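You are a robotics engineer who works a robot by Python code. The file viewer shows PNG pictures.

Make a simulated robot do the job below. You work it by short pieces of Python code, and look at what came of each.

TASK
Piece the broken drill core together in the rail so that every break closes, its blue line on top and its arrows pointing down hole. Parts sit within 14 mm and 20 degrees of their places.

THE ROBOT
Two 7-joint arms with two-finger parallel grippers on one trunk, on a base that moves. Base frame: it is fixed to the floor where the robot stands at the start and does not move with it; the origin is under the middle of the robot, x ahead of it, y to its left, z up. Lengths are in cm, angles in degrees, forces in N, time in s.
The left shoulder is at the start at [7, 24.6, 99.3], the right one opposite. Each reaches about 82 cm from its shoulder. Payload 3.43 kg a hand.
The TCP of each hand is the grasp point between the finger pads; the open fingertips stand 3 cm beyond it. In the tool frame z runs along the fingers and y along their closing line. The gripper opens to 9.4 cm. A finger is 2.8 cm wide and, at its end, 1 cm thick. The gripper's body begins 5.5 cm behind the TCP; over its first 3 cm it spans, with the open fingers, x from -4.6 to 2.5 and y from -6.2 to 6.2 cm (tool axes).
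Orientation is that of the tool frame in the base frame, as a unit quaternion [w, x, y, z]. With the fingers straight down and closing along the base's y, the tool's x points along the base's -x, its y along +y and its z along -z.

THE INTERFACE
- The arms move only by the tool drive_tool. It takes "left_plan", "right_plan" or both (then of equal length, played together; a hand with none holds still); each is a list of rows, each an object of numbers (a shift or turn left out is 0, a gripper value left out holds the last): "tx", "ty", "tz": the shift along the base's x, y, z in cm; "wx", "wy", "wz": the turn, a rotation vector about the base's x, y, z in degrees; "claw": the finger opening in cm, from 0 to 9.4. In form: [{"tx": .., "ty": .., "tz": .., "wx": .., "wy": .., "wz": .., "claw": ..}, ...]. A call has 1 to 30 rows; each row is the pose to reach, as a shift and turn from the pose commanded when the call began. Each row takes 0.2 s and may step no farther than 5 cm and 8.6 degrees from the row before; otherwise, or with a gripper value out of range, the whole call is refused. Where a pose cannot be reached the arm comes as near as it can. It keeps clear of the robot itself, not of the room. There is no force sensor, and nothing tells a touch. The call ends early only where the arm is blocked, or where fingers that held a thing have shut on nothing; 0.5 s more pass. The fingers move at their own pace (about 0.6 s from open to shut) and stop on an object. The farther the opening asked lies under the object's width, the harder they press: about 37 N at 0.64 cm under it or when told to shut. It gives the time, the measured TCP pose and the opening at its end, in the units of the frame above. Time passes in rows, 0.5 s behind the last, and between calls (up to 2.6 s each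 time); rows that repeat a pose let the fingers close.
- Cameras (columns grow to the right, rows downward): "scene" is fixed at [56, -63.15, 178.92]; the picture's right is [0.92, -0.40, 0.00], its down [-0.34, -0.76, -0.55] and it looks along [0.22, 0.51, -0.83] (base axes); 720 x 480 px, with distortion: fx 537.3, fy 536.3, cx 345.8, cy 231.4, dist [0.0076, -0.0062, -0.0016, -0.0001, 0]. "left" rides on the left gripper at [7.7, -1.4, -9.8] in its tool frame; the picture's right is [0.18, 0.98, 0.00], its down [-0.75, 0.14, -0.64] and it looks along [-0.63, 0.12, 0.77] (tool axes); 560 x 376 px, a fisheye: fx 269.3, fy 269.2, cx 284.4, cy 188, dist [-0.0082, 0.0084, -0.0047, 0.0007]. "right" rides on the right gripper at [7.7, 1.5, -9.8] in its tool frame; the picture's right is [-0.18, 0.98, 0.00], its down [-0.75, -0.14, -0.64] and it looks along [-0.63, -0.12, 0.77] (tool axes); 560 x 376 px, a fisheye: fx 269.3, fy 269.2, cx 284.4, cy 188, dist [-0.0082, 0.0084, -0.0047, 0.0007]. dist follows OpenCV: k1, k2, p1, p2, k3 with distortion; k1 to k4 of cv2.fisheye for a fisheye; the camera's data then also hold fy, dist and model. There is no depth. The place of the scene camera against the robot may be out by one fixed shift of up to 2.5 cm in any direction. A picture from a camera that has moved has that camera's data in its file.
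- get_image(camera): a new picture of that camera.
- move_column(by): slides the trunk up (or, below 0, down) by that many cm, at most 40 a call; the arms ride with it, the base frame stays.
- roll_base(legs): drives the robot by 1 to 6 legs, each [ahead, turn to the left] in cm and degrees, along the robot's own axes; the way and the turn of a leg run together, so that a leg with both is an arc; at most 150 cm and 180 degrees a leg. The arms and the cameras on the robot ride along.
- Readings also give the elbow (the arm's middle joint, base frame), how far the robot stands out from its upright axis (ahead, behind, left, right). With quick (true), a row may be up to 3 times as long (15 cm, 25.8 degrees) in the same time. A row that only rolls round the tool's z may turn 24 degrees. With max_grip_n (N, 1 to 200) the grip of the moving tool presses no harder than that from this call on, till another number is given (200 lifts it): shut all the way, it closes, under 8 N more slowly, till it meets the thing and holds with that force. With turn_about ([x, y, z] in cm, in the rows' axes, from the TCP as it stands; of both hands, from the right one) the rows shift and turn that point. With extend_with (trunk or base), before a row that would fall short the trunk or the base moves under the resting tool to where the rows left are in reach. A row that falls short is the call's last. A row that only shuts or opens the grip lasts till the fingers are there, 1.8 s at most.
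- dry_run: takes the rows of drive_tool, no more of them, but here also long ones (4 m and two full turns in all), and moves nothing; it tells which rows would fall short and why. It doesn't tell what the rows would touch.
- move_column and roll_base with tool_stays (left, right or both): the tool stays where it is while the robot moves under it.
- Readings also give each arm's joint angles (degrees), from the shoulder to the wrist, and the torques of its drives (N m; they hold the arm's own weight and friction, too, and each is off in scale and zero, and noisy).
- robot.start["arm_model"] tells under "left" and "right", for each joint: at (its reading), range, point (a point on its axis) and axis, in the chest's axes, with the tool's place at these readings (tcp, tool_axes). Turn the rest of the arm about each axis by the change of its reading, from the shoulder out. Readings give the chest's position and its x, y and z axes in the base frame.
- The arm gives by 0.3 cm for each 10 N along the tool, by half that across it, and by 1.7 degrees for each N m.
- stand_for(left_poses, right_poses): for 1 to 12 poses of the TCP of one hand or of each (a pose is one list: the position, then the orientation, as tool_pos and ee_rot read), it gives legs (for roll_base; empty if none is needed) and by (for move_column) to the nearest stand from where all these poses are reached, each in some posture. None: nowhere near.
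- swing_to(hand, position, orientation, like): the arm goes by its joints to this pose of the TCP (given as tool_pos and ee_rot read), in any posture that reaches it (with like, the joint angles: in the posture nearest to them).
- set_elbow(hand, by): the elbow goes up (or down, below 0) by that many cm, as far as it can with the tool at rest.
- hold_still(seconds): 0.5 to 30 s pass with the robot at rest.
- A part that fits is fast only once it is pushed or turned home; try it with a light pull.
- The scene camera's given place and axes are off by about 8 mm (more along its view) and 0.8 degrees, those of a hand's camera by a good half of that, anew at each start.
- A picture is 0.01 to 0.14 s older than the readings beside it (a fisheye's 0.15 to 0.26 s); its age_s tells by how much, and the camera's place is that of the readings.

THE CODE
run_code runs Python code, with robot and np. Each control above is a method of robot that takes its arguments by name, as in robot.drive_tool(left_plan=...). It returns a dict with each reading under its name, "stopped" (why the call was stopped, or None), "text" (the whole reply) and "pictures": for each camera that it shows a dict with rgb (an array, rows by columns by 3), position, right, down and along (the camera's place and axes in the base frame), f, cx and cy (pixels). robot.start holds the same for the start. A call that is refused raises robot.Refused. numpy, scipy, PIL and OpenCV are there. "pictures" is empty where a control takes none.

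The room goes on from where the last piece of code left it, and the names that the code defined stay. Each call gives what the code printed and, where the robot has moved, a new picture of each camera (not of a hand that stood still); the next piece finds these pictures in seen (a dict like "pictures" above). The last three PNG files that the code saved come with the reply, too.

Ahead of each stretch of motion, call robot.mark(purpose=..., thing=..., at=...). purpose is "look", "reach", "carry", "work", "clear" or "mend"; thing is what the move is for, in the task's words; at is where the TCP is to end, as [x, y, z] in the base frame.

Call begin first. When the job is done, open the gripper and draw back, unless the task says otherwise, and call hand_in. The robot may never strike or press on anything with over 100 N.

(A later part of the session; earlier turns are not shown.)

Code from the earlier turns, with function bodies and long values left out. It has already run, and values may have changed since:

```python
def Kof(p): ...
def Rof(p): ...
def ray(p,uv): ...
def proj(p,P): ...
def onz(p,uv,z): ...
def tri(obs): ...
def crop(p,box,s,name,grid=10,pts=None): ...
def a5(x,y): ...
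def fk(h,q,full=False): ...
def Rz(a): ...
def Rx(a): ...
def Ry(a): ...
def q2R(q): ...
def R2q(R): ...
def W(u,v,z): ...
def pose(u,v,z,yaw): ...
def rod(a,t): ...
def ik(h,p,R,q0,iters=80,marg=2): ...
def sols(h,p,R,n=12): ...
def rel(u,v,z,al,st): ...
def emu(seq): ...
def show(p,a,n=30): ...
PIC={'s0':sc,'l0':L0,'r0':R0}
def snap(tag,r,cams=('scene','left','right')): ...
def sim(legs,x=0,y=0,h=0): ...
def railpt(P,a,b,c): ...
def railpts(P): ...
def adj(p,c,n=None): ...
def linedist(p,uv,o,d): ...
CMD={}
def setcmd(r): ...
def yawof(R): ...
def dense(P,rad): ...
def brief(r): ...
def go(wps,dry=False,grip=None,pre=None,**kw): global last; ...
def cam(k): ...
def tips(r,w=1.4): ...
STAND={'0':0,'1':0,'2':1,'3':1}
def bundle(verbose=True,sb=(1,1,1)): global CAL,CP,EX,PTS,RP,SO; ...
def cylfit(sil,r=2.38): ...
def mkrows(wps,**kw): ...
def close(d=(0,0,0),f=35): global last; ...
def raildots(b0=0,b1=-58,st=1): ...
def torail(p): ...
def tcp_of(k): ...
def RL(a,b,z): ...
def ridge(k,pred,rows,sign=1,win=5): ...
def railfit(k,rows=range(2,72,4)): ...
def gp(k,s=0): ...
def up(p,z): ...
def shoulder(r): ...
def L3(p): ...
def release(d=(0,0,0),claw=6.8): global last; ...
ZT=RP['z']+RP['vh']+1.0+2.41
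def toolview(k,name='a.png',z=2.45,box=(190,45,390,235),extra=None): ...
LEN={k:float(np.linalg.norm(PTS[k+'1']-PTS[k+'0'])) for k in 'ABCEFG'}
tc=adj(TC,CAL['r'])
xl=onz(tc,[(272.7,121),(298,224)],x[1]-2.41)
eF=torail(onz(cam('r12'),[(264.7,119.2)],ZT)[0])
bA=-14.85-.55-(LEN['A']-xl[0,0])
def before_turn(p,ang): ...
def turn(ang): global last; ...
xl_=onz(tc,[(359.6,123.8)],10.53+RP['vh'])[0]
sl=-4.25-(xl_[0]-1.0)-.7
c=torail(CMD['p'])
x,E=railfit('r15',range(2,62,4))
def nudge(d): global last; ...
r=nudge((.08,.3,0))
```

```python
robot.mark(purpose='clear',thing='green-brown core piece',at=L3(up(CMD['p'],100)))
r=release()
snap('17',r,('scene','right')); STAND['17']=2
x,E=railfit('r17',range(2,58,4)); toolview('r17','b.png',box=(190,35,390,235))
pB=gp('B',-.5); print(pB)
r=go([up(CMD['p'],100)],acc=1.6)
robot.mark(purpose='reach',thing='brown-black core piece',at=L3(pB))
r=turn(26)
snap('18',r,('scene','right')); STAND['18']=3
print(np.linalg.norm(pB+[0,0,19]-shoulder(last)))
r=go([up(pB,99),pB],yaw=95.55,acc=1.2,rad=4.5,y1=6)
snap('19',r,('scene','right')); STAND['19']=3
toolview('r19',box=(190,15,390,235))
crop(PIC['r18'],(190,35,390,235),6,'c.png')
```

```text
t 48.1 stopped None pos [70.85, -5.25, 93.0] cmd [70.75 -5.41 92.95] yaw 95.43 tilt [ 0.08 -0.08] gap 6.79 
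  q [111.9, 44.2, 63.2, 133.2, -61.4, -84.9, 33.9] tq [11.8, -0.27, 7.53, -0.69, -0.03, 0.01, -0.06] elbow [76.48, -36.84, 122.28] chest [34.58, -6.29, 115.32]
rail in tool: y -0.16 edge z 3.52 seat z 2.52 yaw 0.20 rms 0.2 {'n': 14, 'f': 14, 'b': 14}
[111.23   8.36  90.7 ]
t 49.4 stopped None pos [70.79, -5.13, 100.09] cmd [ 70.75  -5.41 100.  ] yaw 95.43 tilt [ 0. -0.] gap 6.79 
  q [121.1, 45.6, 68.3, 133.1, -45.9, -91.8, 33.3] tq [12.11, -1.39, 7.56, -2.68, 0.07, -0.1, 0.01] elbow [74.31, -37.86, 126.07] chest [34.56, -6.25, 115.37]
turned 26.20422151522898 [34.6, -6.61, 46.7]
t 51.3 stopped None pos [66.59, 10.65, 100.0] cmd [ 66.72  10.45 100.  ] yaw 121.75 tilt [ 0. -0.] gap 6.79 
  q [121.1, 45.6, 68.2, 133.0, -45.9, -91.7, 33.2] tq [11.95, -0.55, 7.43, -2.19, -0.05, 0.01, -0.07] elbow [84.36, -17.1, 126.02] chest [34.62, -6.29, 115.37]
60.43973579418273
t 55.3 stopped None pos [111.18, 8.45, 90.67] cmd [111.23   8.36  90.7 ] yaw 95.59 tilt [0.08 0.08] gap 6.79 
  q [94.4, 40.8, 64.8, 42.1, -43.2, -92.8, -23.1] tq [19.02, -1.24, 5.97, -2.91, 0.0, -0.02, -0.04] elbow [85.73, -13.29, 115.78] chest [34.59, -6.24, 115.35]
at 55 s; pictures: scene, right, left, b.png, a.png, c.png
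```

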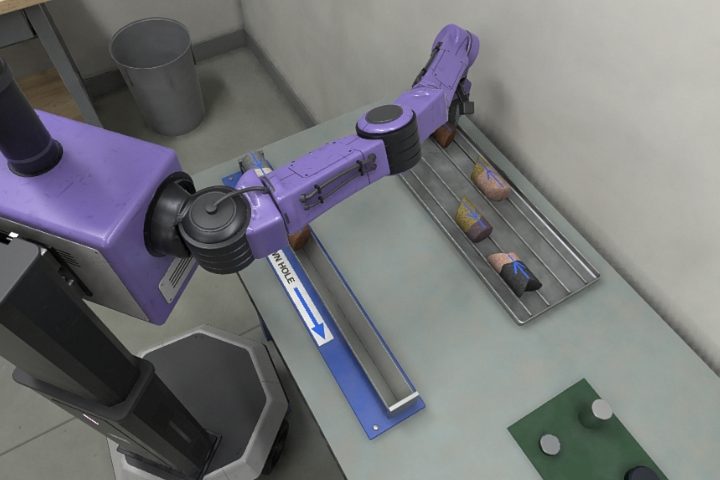

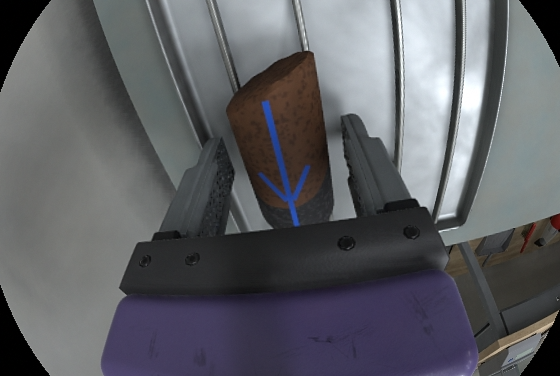

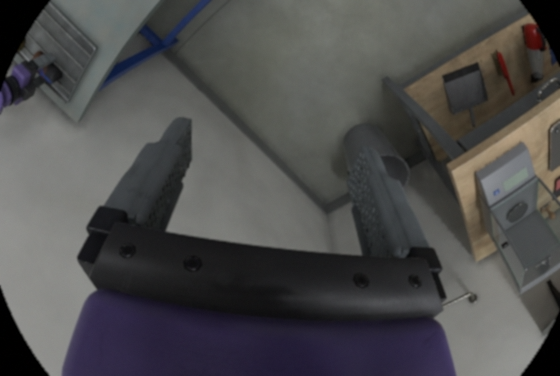

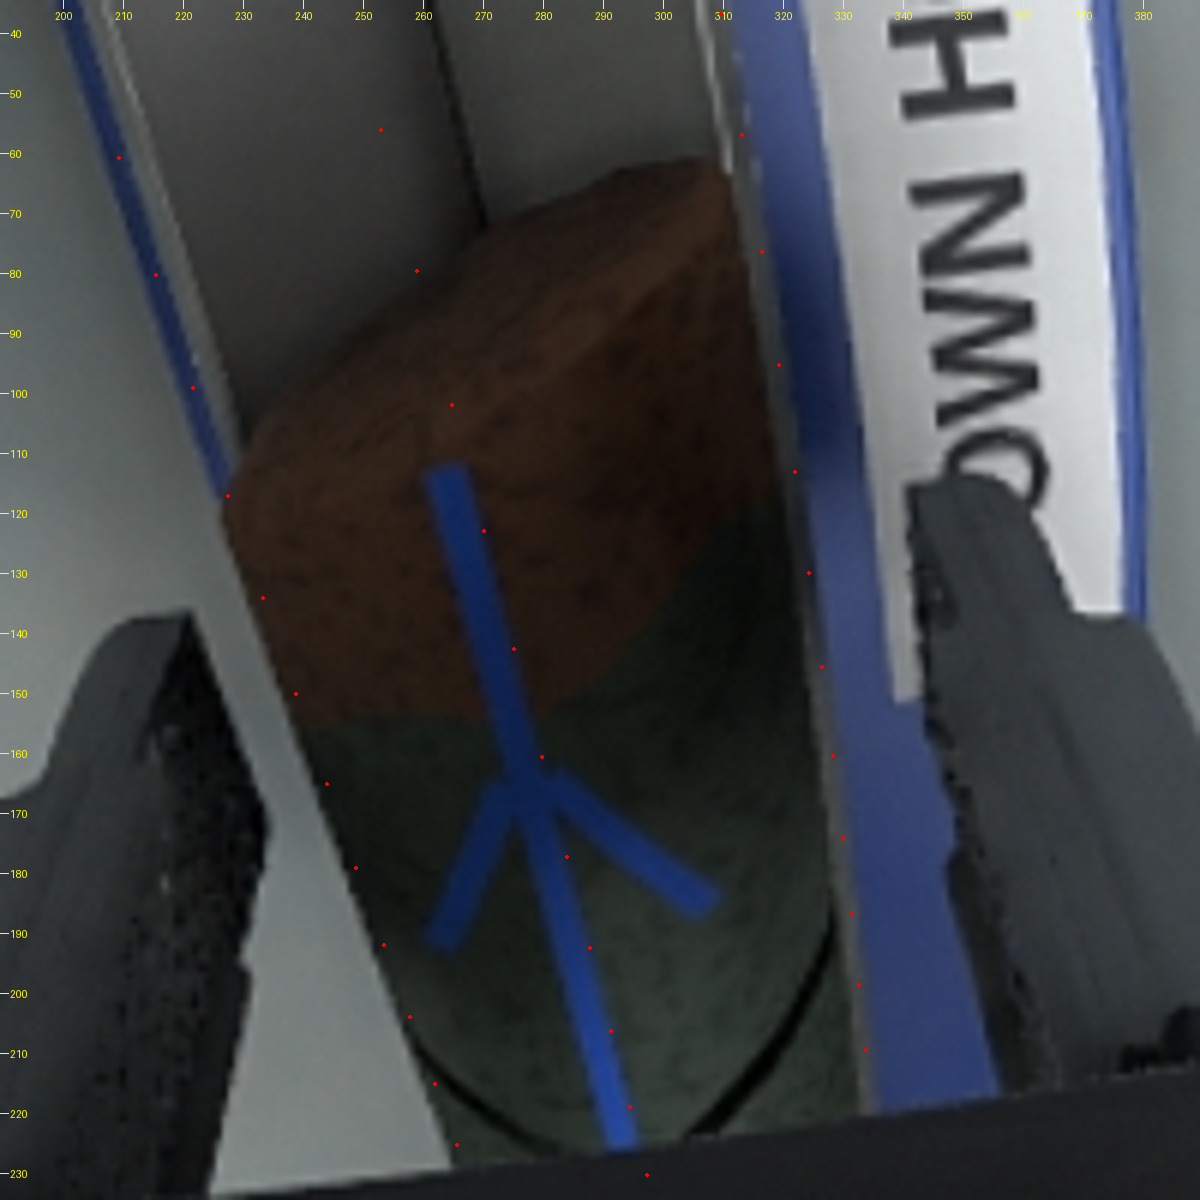

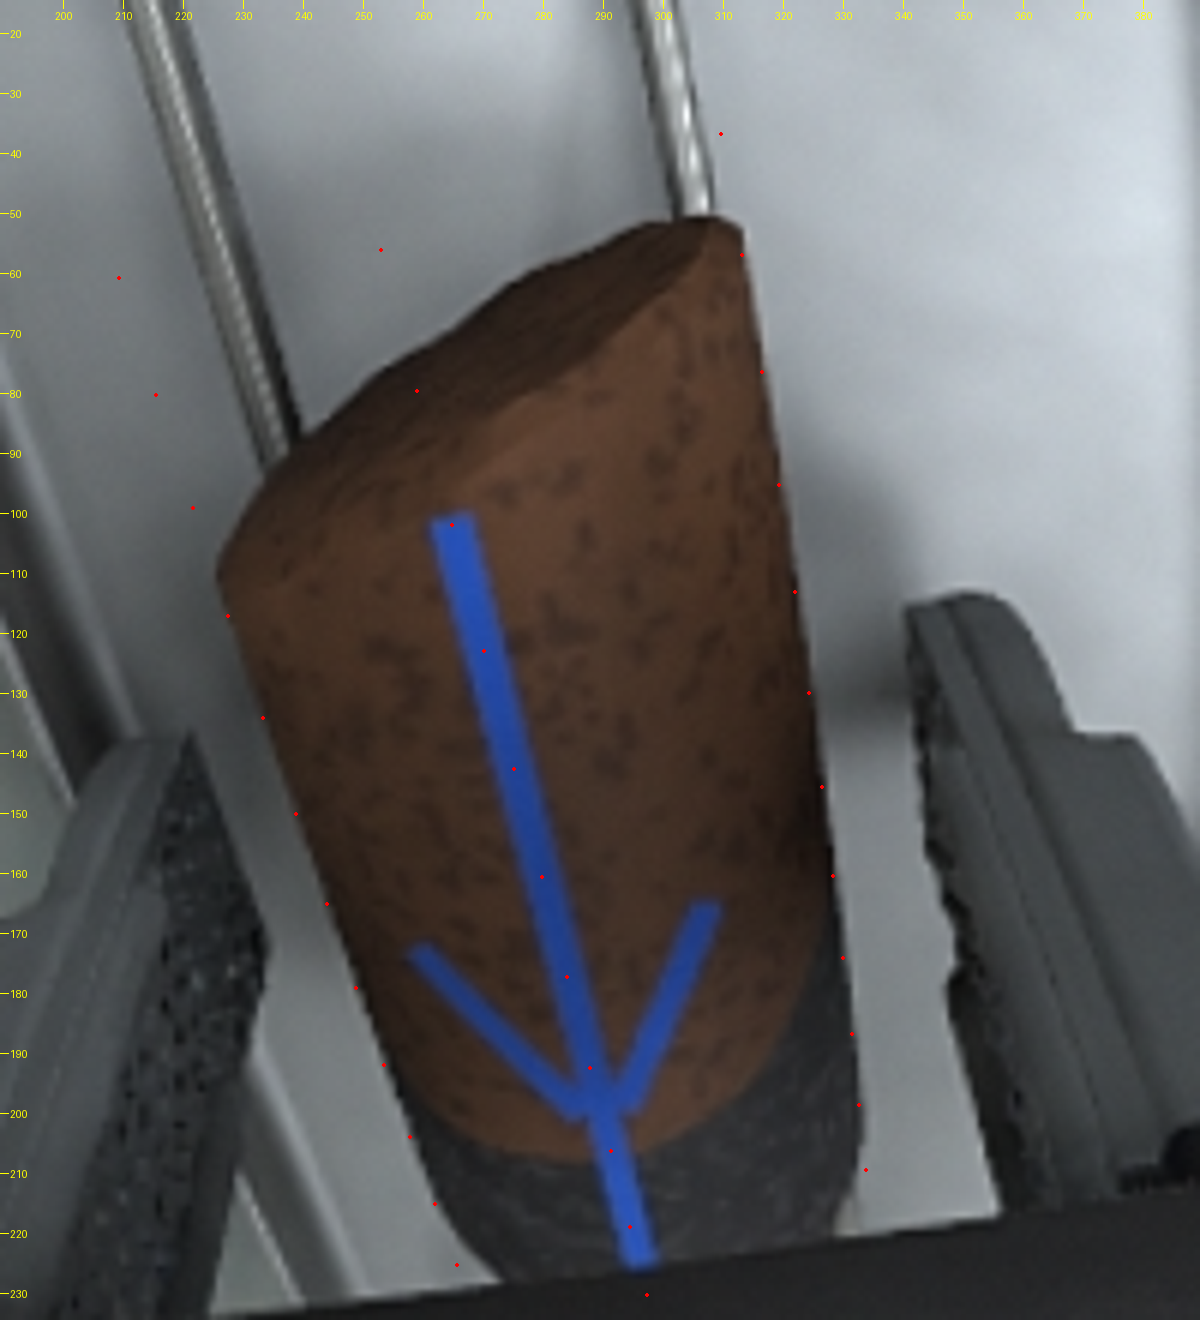

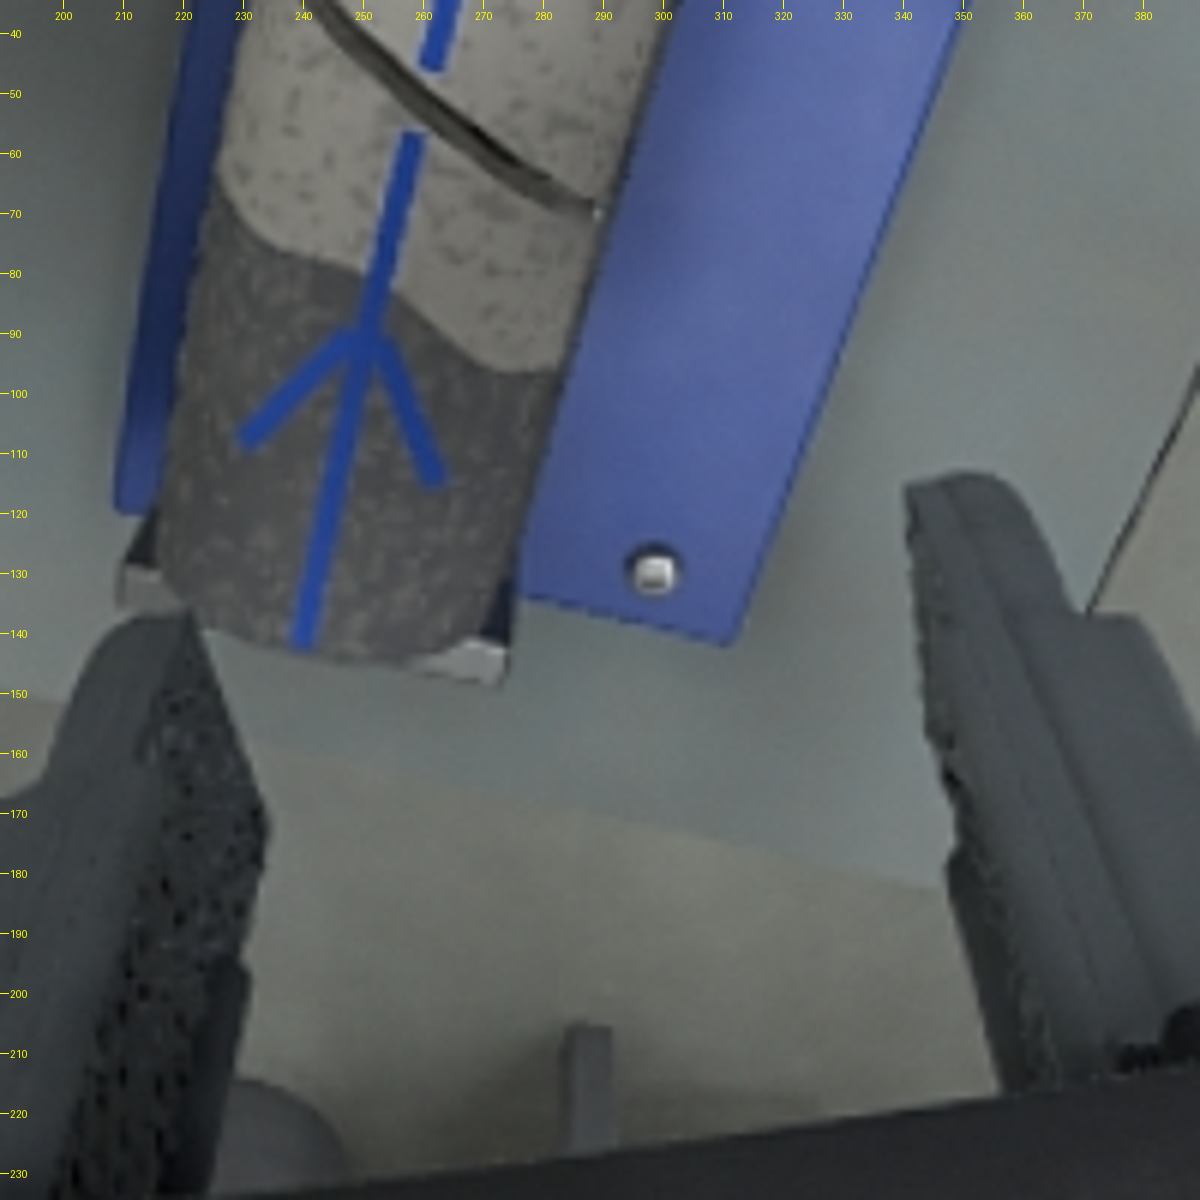

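```python
x=cylfit([(227.6,117),(233.4,134),(238.8,150),(244,165),(249,179),(253.6,192),(258,204),(313.6,57),(316.7,76.5),(319.6,95),(324.6,130),(328.7,160.5),(332,187)])
xl=onz(tc,[(264.4,100),(296.3,224)],x[1]-2.41); print(xl); zB=x[1]; xB=xl[0,0]
print(onz(tc,[(263.3,111.7)],2.52-2.41),onz(tc,[(338.6,151.5)],3.52+RP['vh']))
c18=cam('r18'); print([torail(q) for q in onz(c18,[(239.7,143),(258.5,56.2),(261.3,46.5)],ZT)],[torail(q) for q in onz(c18,[(274.3,141.7),(210,127.7)],RP['z']+RP['sh'])])
bB=-23.05-.65-xB; TB=-37
q=[before_turn(RL(0,bB-1.5,100),TB),before_turn(RL(0,bB-1.5,93),TB),before_turn(RL(0,bB+.5,93),TB)]
rows,p,R=mkrows([up(CMD['p'],100),q[0]],yaw=-84.4-TB,acc=1.0,rad=4,y0=5)
for qq in q[1:]:
    d=qq-CMD['p']; rows.append(dict(rows[-1],tx=float(d[0]),ty=float(d[1]),tz=float(d[2])))
print(len(rows),robot.dry_run(right_plan=rows)['text'])
```

```text
y 0.02 z 2.41 yaw -0.08 pitch 0.07 [-0.   -0.    0.    0.   -0.    0.   -0.    0.01 -0.   -0.   -0.01 -0.    0.01  0.  ]
[[ 4.1   0.01  0.  ]
 [-3.39  0.03  0.  ]]
[[ 3.55 -0.17  0.11]] [[-3.44  3.5   6.77]]
[array([ 0.16, -0.18, 92.83]), array([ 0.18, -6.99, 92.83]), array([ 0.15, -7.68, 92.83])] [array([-2.54,  0.08, 91.04]), array([ 2.91,  0.04, 91.04])]
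25 every row is in reach
at 55 s; pictures: scene
```

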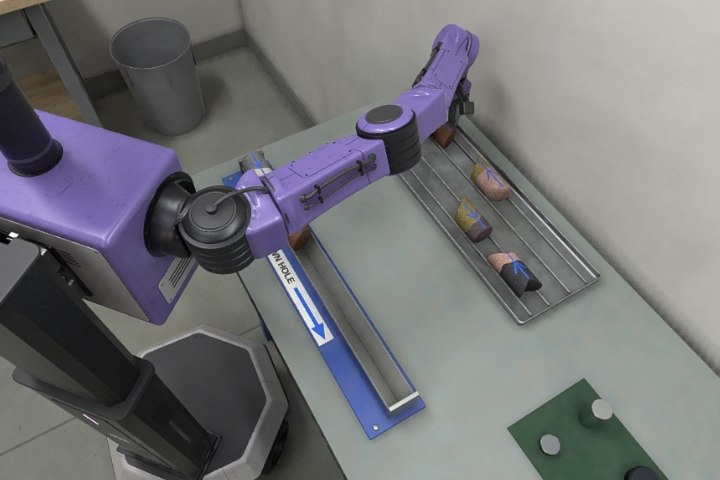

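```python
r=close(np.array([-.1,-.01,0]))
assert 4.4<r['right_finger_gap']<4.9
robot.mark(purpose='carry',thing='brown-black core piece',at=L3(RL(0,bB,92.9)))
r=go([up(CMD['p'],100),q[0]],yaw=-84.4-TB,acc=1.0,rad=4,y0=5)
assert r['right_tool_pos'][2]>99.3
r=turn(TB)
snap('20',r,('scene','right')); STAND['20']=4
toolview('r20',extra=raildots(),box=(170,0,390,235))
```

```text
t 57.0 stopped None pos [111.13, 8.48, 90.76] cmd [111.13   8.35  90.7 ] yaw 95.51 tilt [0.08 0.08] gap 4.69 
  q [94.7, 41.1, 64.6, 42.8, -43.2, -92.7, -22.7] tq [21.59, -1.06, 6.63, -2.99, 0.01, -0.06, -0.06] elbow [85.82, -12.98, 116.18] chest [34.79, -6.28, 115.36]
t 62.1 stopped None pos [69.41, 9.14, 100.15] cmd [ 69.64   9.1  100.  ] yaw -47.39 tilt [-0.24 -0.27] gap 4.69 
  q [155.0, 31.1, 34.7, 133.5, -33.7, -62.9, 172.2] tq [11.4, -0.13, 6.07, -5.24, -0.06, -0.05, -0.07] elbow [76.08, -17.96, 137.57] chest [34.75, -6.27, 115.39]
turned -36.925848842186824 [34.73, -6.03, 9.3]
t 64.5 stopped None pos [71.87, -14.8, 100.21] cmd [ 71.87 -14.91 100.  ] yaw -84.57 tilt [0.08 0.08] gap 4.69 
  q [155.4, 31.0, 34.5, 133.7, -34.0, -62.4, 172.6] tq [11.13, -0.74, 6.03, -5.25, -0.04, 0.04, -0.03] elbow [60.48, -40.71, 137.69] chest [34.74, -6.24, 115.39]
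at 64 s; pictures: scene, right, left, a.png
```

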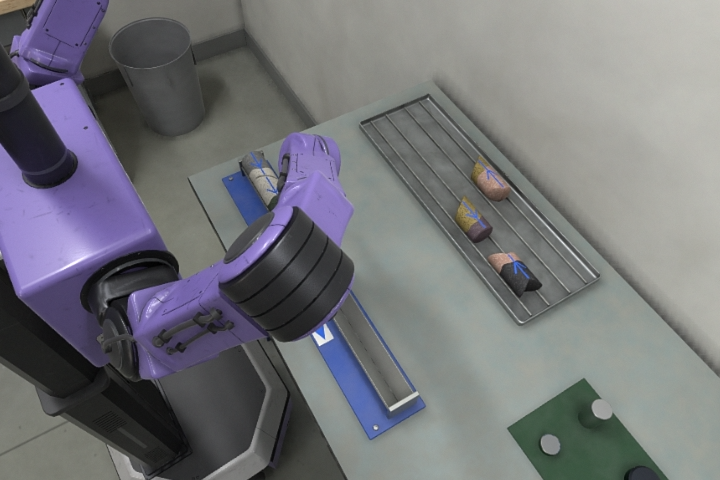

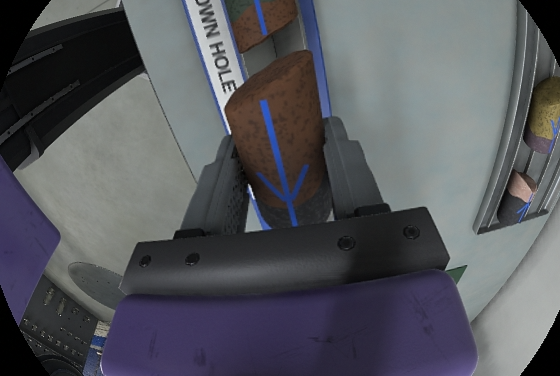

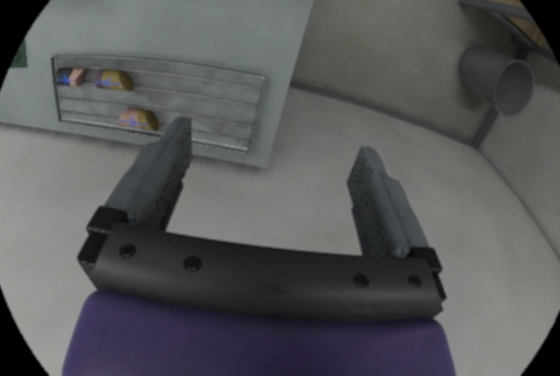

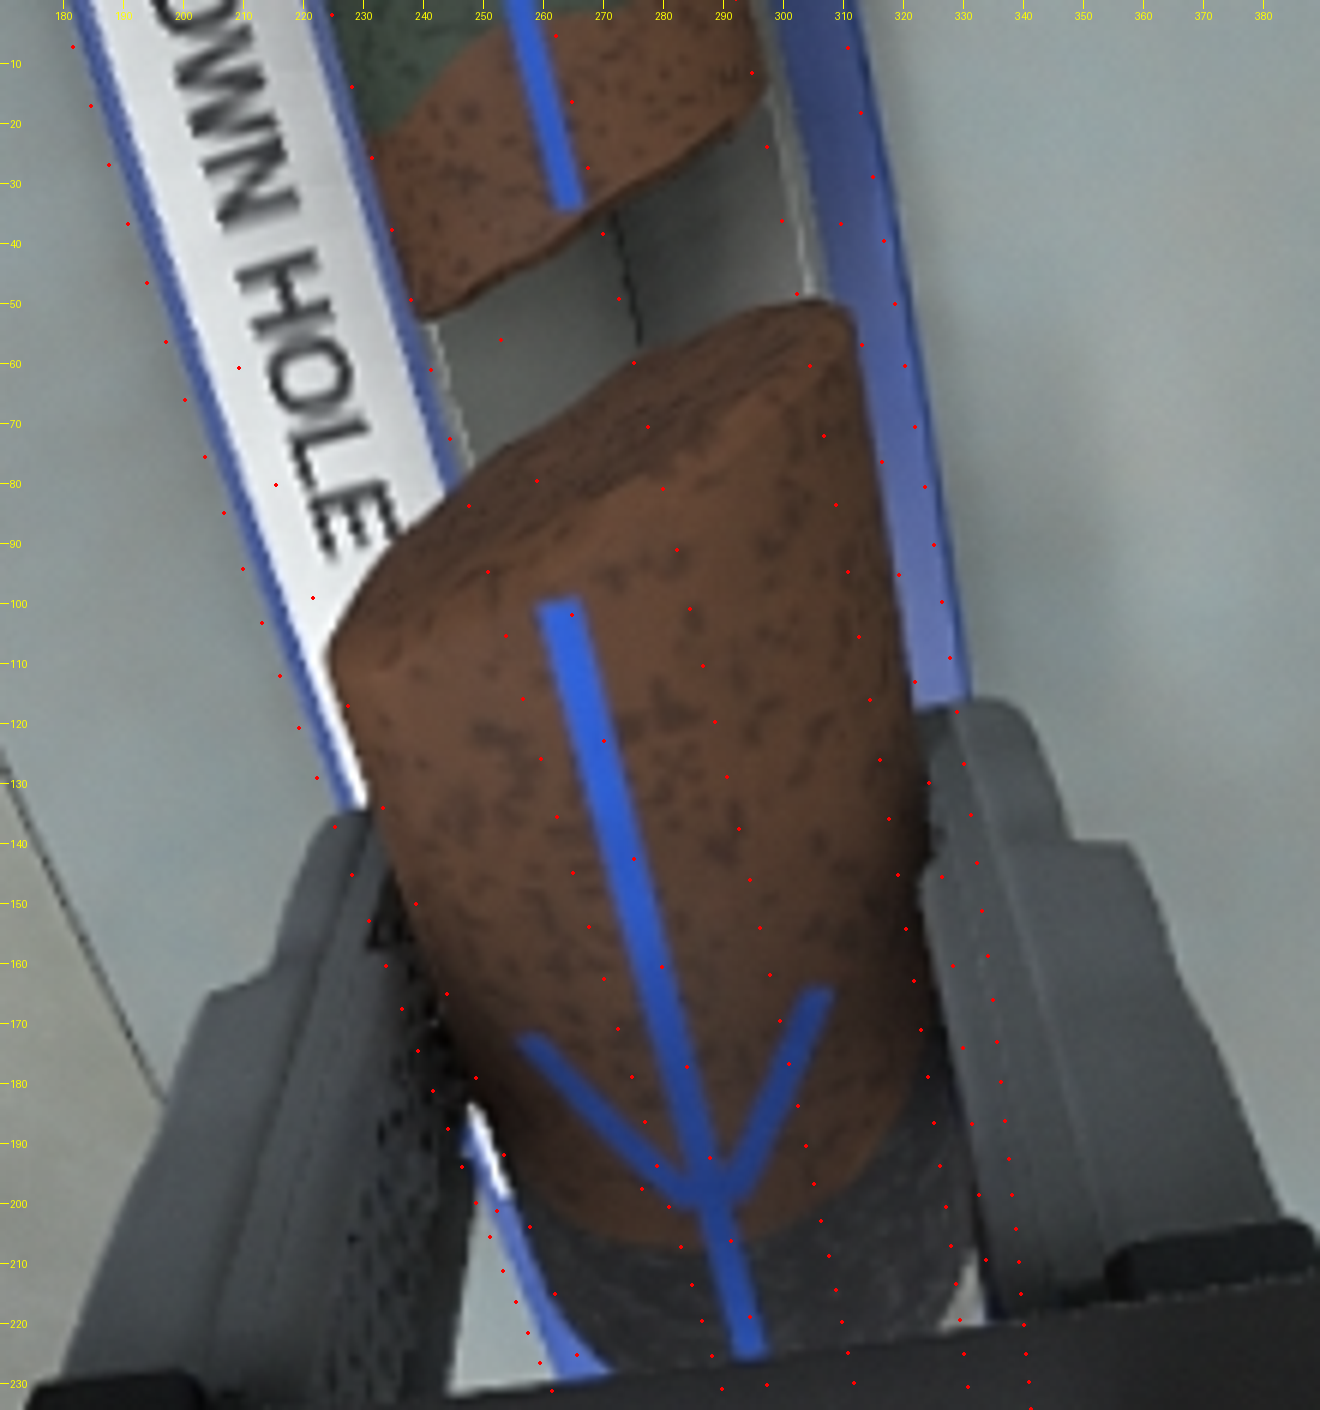

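```python
zt=last['right_tool_pos'][2]
e=onz(tc,[(264.3,34.8),(255.8,1)],zt-ZT); vb=onz(tc,[(273.2,41.5)],zt-RP['z']-RP['vb']); ve=onz(tc,[(241.6,57),(304.4,47)],zt-RP['z']-RP['vh']); hb=onz(tc,[(262.2,99.2),(294.6,224)],zB-2.41); print(e,vb,ve,hb)
dy=ve[:,1].mean()-hb[:,1].mean(); sl=e[0,0]-hb[0,0]-.6; dz=zt-(ZT+zB-2.41)-.05; print(dy,sl,dz)
assert 1<sl<2.2 and abs(dy)<.5
c=torail(CMD['p'])
r=go([RL(c[0]+dy,c[1],c[2]-dz+.1),RL(c[0]+dy,c[1]+sl,c[2]-dz)],v=1.8,rad=.6,acc=.45)
snap('21',r,('scene','right')); STAND['21']=4
toolview('r21',box=(170,0,390,235))
```

```text
[[ 5.94 -0.12  7.38]
 [ 8.27 -0.14  7.38]] [[ 4.57 -0.09 13.06]] [[ 4.22 -2.59 10.79]
 [ 4.01  2.33 10.79]] [[ 4.16 -0.07  0.  ]
 [-3.38 -0.06  0.  ]]
-0.06446472428837624 1.1826027762011555 7.3270768504604975
t 66.6 stopped None pos [71.65, -13.84, 93.0] cmd [ 71.69 -13.74  92.67] yaw -84.57 tilt [0. 0.] gap 4.69 
  q [151.4, 11.0, 26.2, 132.9, -33.5, -37.2, 161.0] tq [11.52, 1.32, 4.58, -4.01, 0.25, 0.71, 0.05] elbow [62.01, -30.71, 139.14] chest [34.69, -6.35, 115.33]
at 67 s; pictures: scene, right, a.png
```

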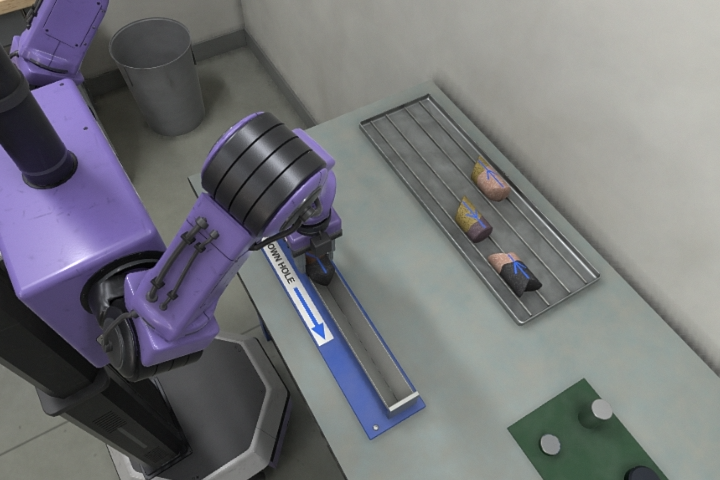

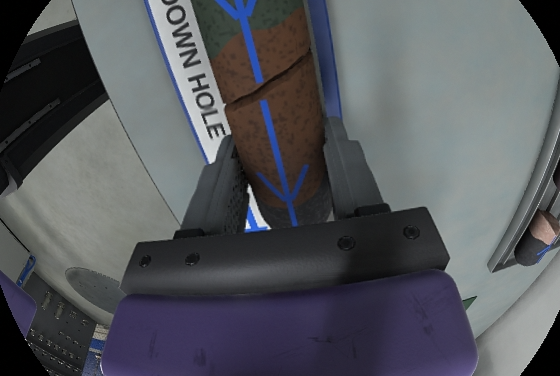

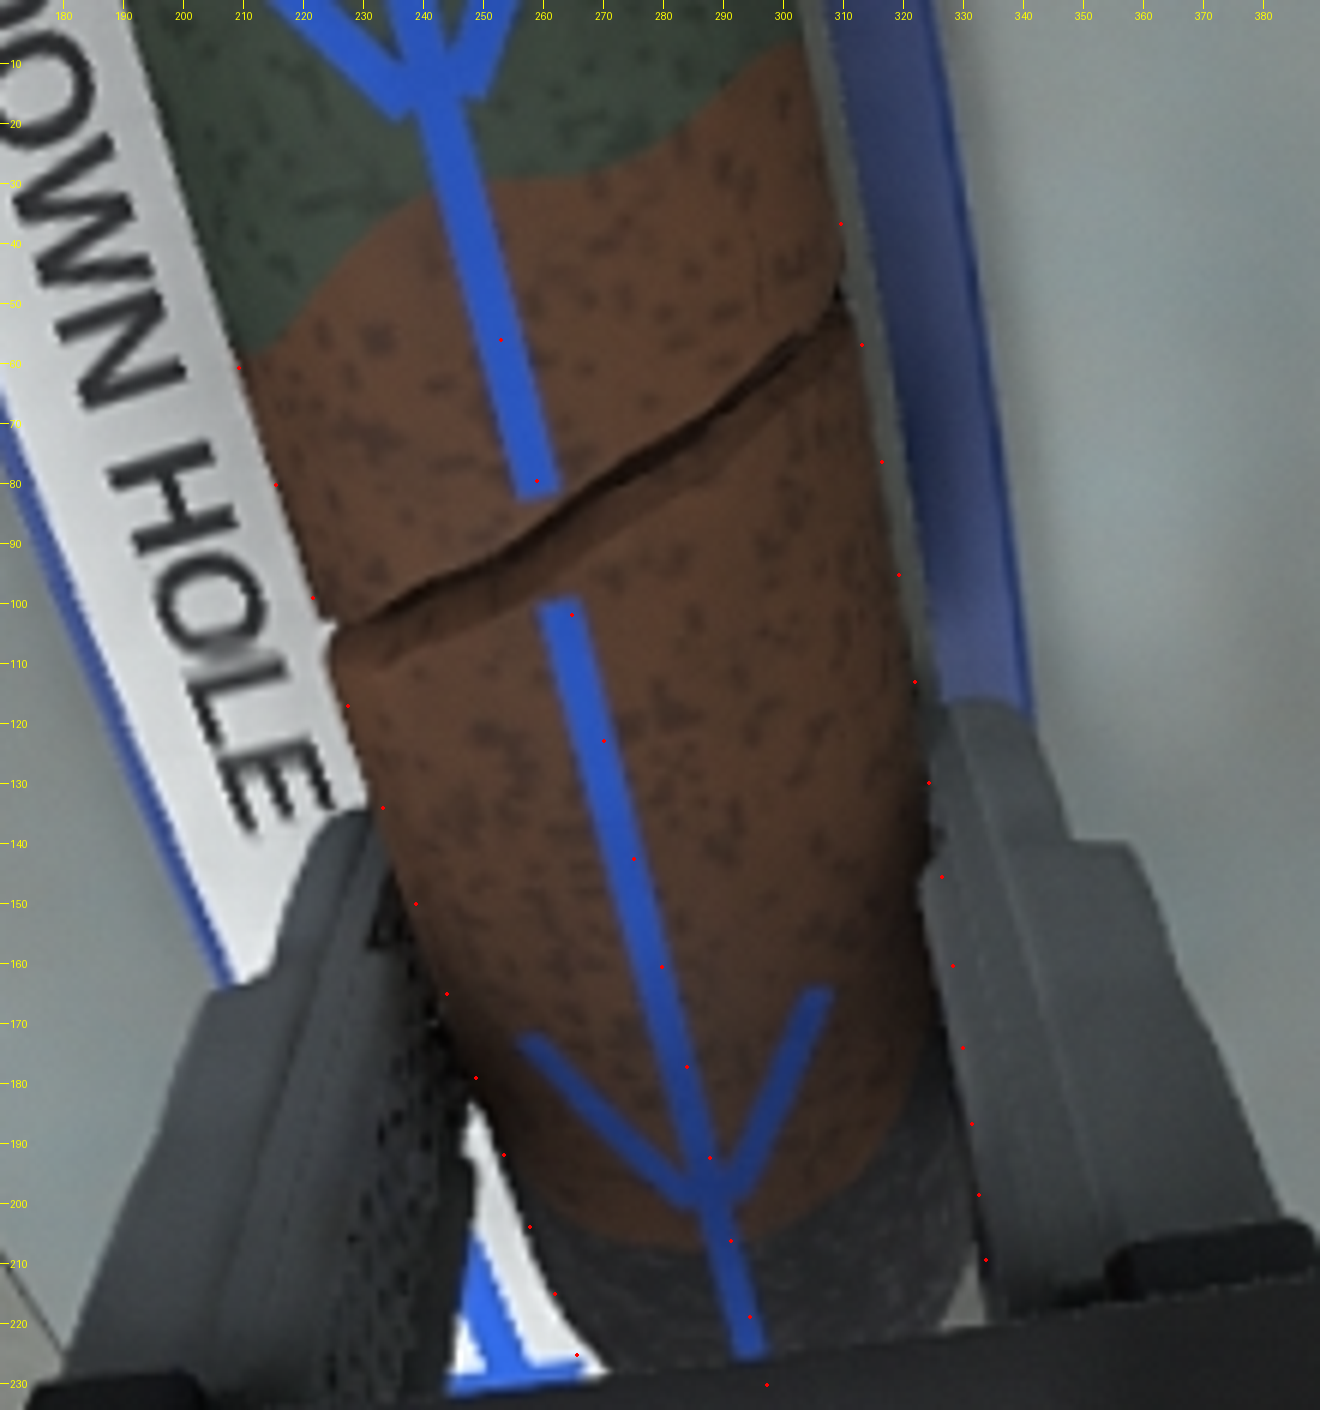

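```python
robot.mark(purpose='work',thing='brown-black core piece',at=L3(CMD['p']+[0,.5,0]))
r=nudge((0,.55,.08))
snap('22',r,('scene','right')); STAND['22']=4
toolview('r22',box=(170,0,390,235))
```

```text
t 67.4 stopped None pos [71.67, -13.81, 93.01] cmd [ 71.63 -13.19  92.75] yaw -84.41 tilt [-0.07 -0.25] gap 4.69 
  q [151.8, 9.3, 26.2, 132.5, -31.3, -36.7, 159.3] tq [12.18, 3.6, 8.55, -5.77, 1.07, 2.6, 0.06] elbow [61.95, -30.41, 139.33] chest [34.7, -6.41, 115.35]
at 67 s; pictures: scene, a.png
```

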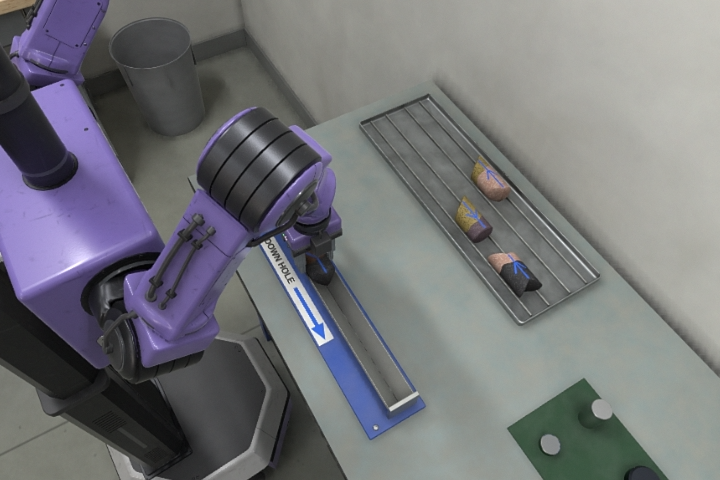

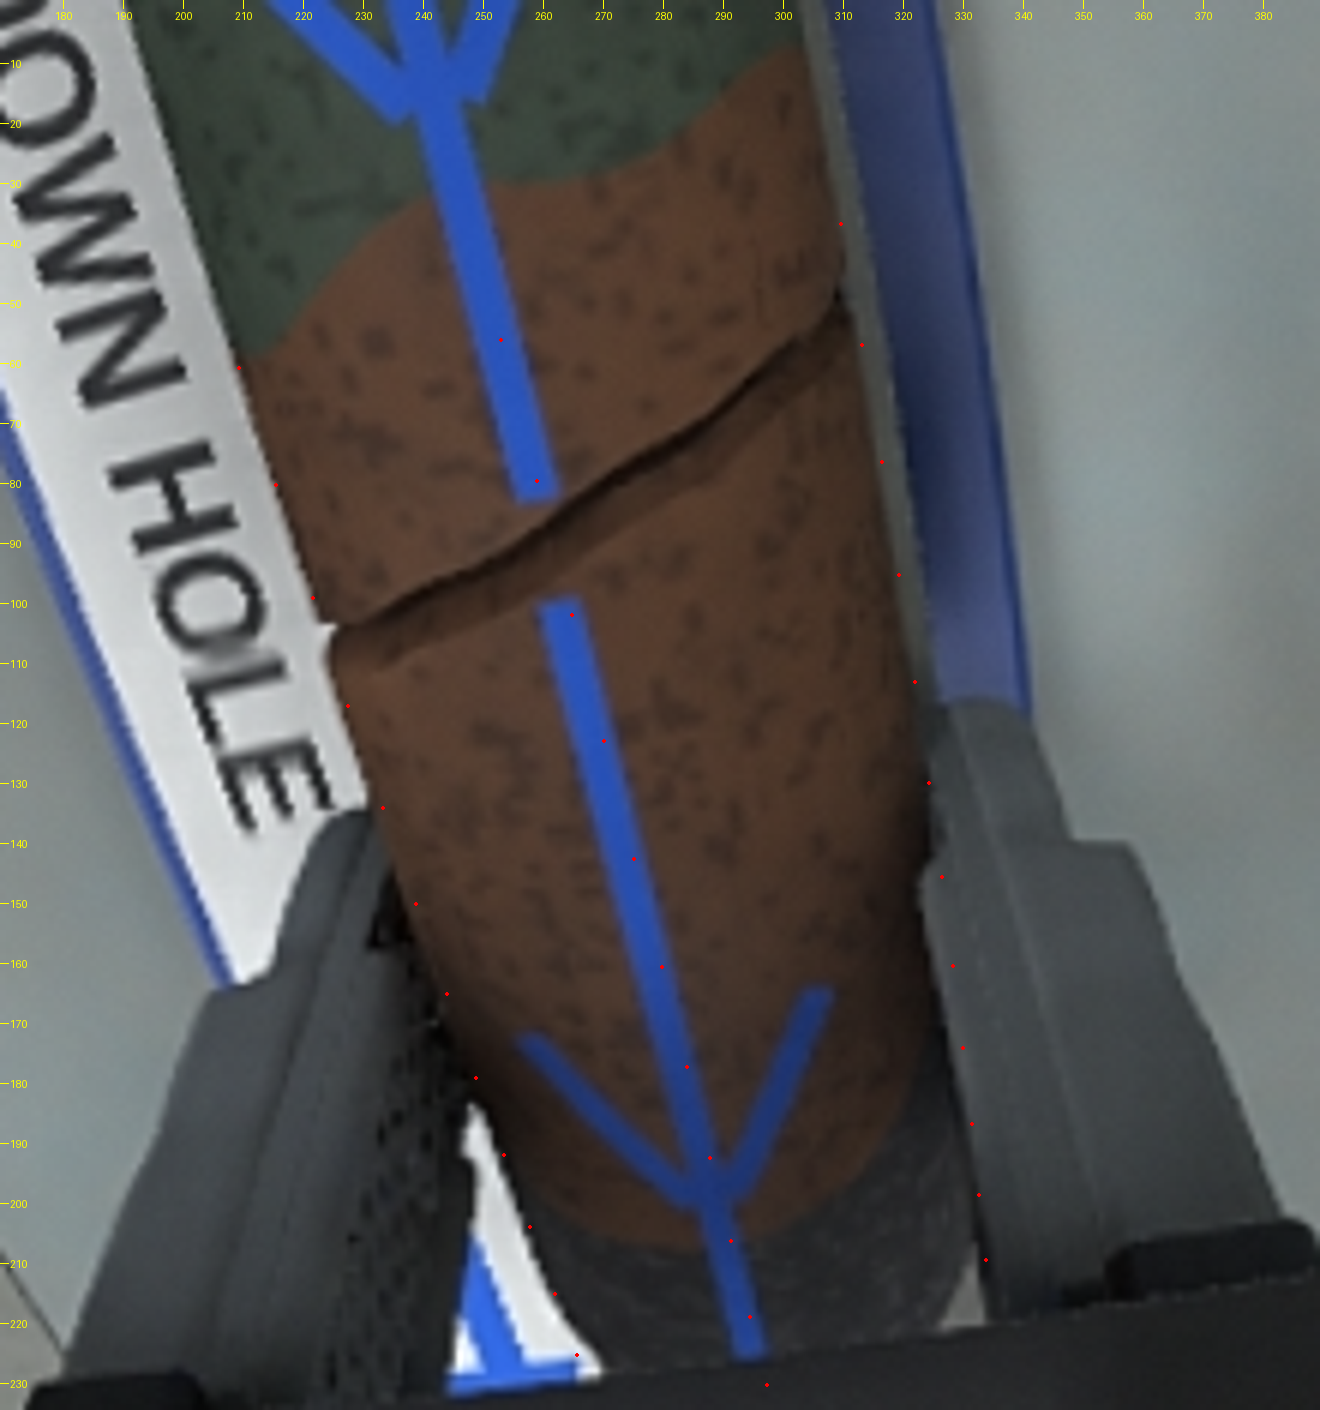

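```python
def release(d=(0,0,0),claw=6.8):
    global last
    d=Rz(RP['th'])@np.array(d,float); b=dict(zip(('tx','ty','tz'),L3(d)))
    rows=([dict(b)] if np.any(d) else [])+[dict(b,claw=claw)]
    r=robot.drive_tool(right_plan=rows); CMD['p']=CMD['p']+d; last=r; brief(r); return r
robot.mark(purpose='clear',thing='brown-black core piece',at=L3(up(CMD['p'],100)))
r=release((0,-.4,0))
snap('23',r,('scene','right')); STAND['23']=4
toolview('r23','b.png',box=(170,0,390,235))
pG=gp('G',0); print(pG,np.linalg.norm(pG+[0,0,19]-shoulder(last)))
robot.mark(purpose='reach',thing='black-pink core piece',at=L3(pG))
r=go([up(CMD['p'],100),up(pG,99),pG],yaw=-84.45,acc=1.2,rad=4.5)
snap('24',r,('scene','right')); STAND['24']=4
toolview('r24',box=(190,15,390,235))
crop(PIC['s24'],(215,130,365,310),7,'c.png',10)
```

```text
t 69.1 stopped None pos [71.69, -13.41, 92.9] cmd [ 71.67 -13.59  92.75] yaw -84.89 tilt [0.15 0.33] gap 6.8 
  q [152.4, 8.5, 25.5, 132.9, -29.9, -35.0, 157.8] tq [10.46, 1.36, 3.15, -4.02, 0.07, -0.07, -0.05] elbow [61.49, -29.35, 139.56] chest [34.6, -6.26, 115.31]
[105.59 -30.75  90.7 ] 60.350648242796126
t 72.6 stopped None pos [105.59, -30.5, 90.9] cmd [105.59 -30.75  90.7 ] yaw -84.89 tilt [0.22 0.42] gap 6.8 
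  q [105.8, 21.7, 25.3, 43.0, -9.8, -79.9, 116.9] tq [20.69, -1.94, 3.63, -6.27, -0.06, 0.09, -0.06] elbow [73.71, -34.29, 120.18] chest [34.62, -6.3, 115.34]
at 73 s; pictures: scene, right, left, b.png, a.png, c.png
```

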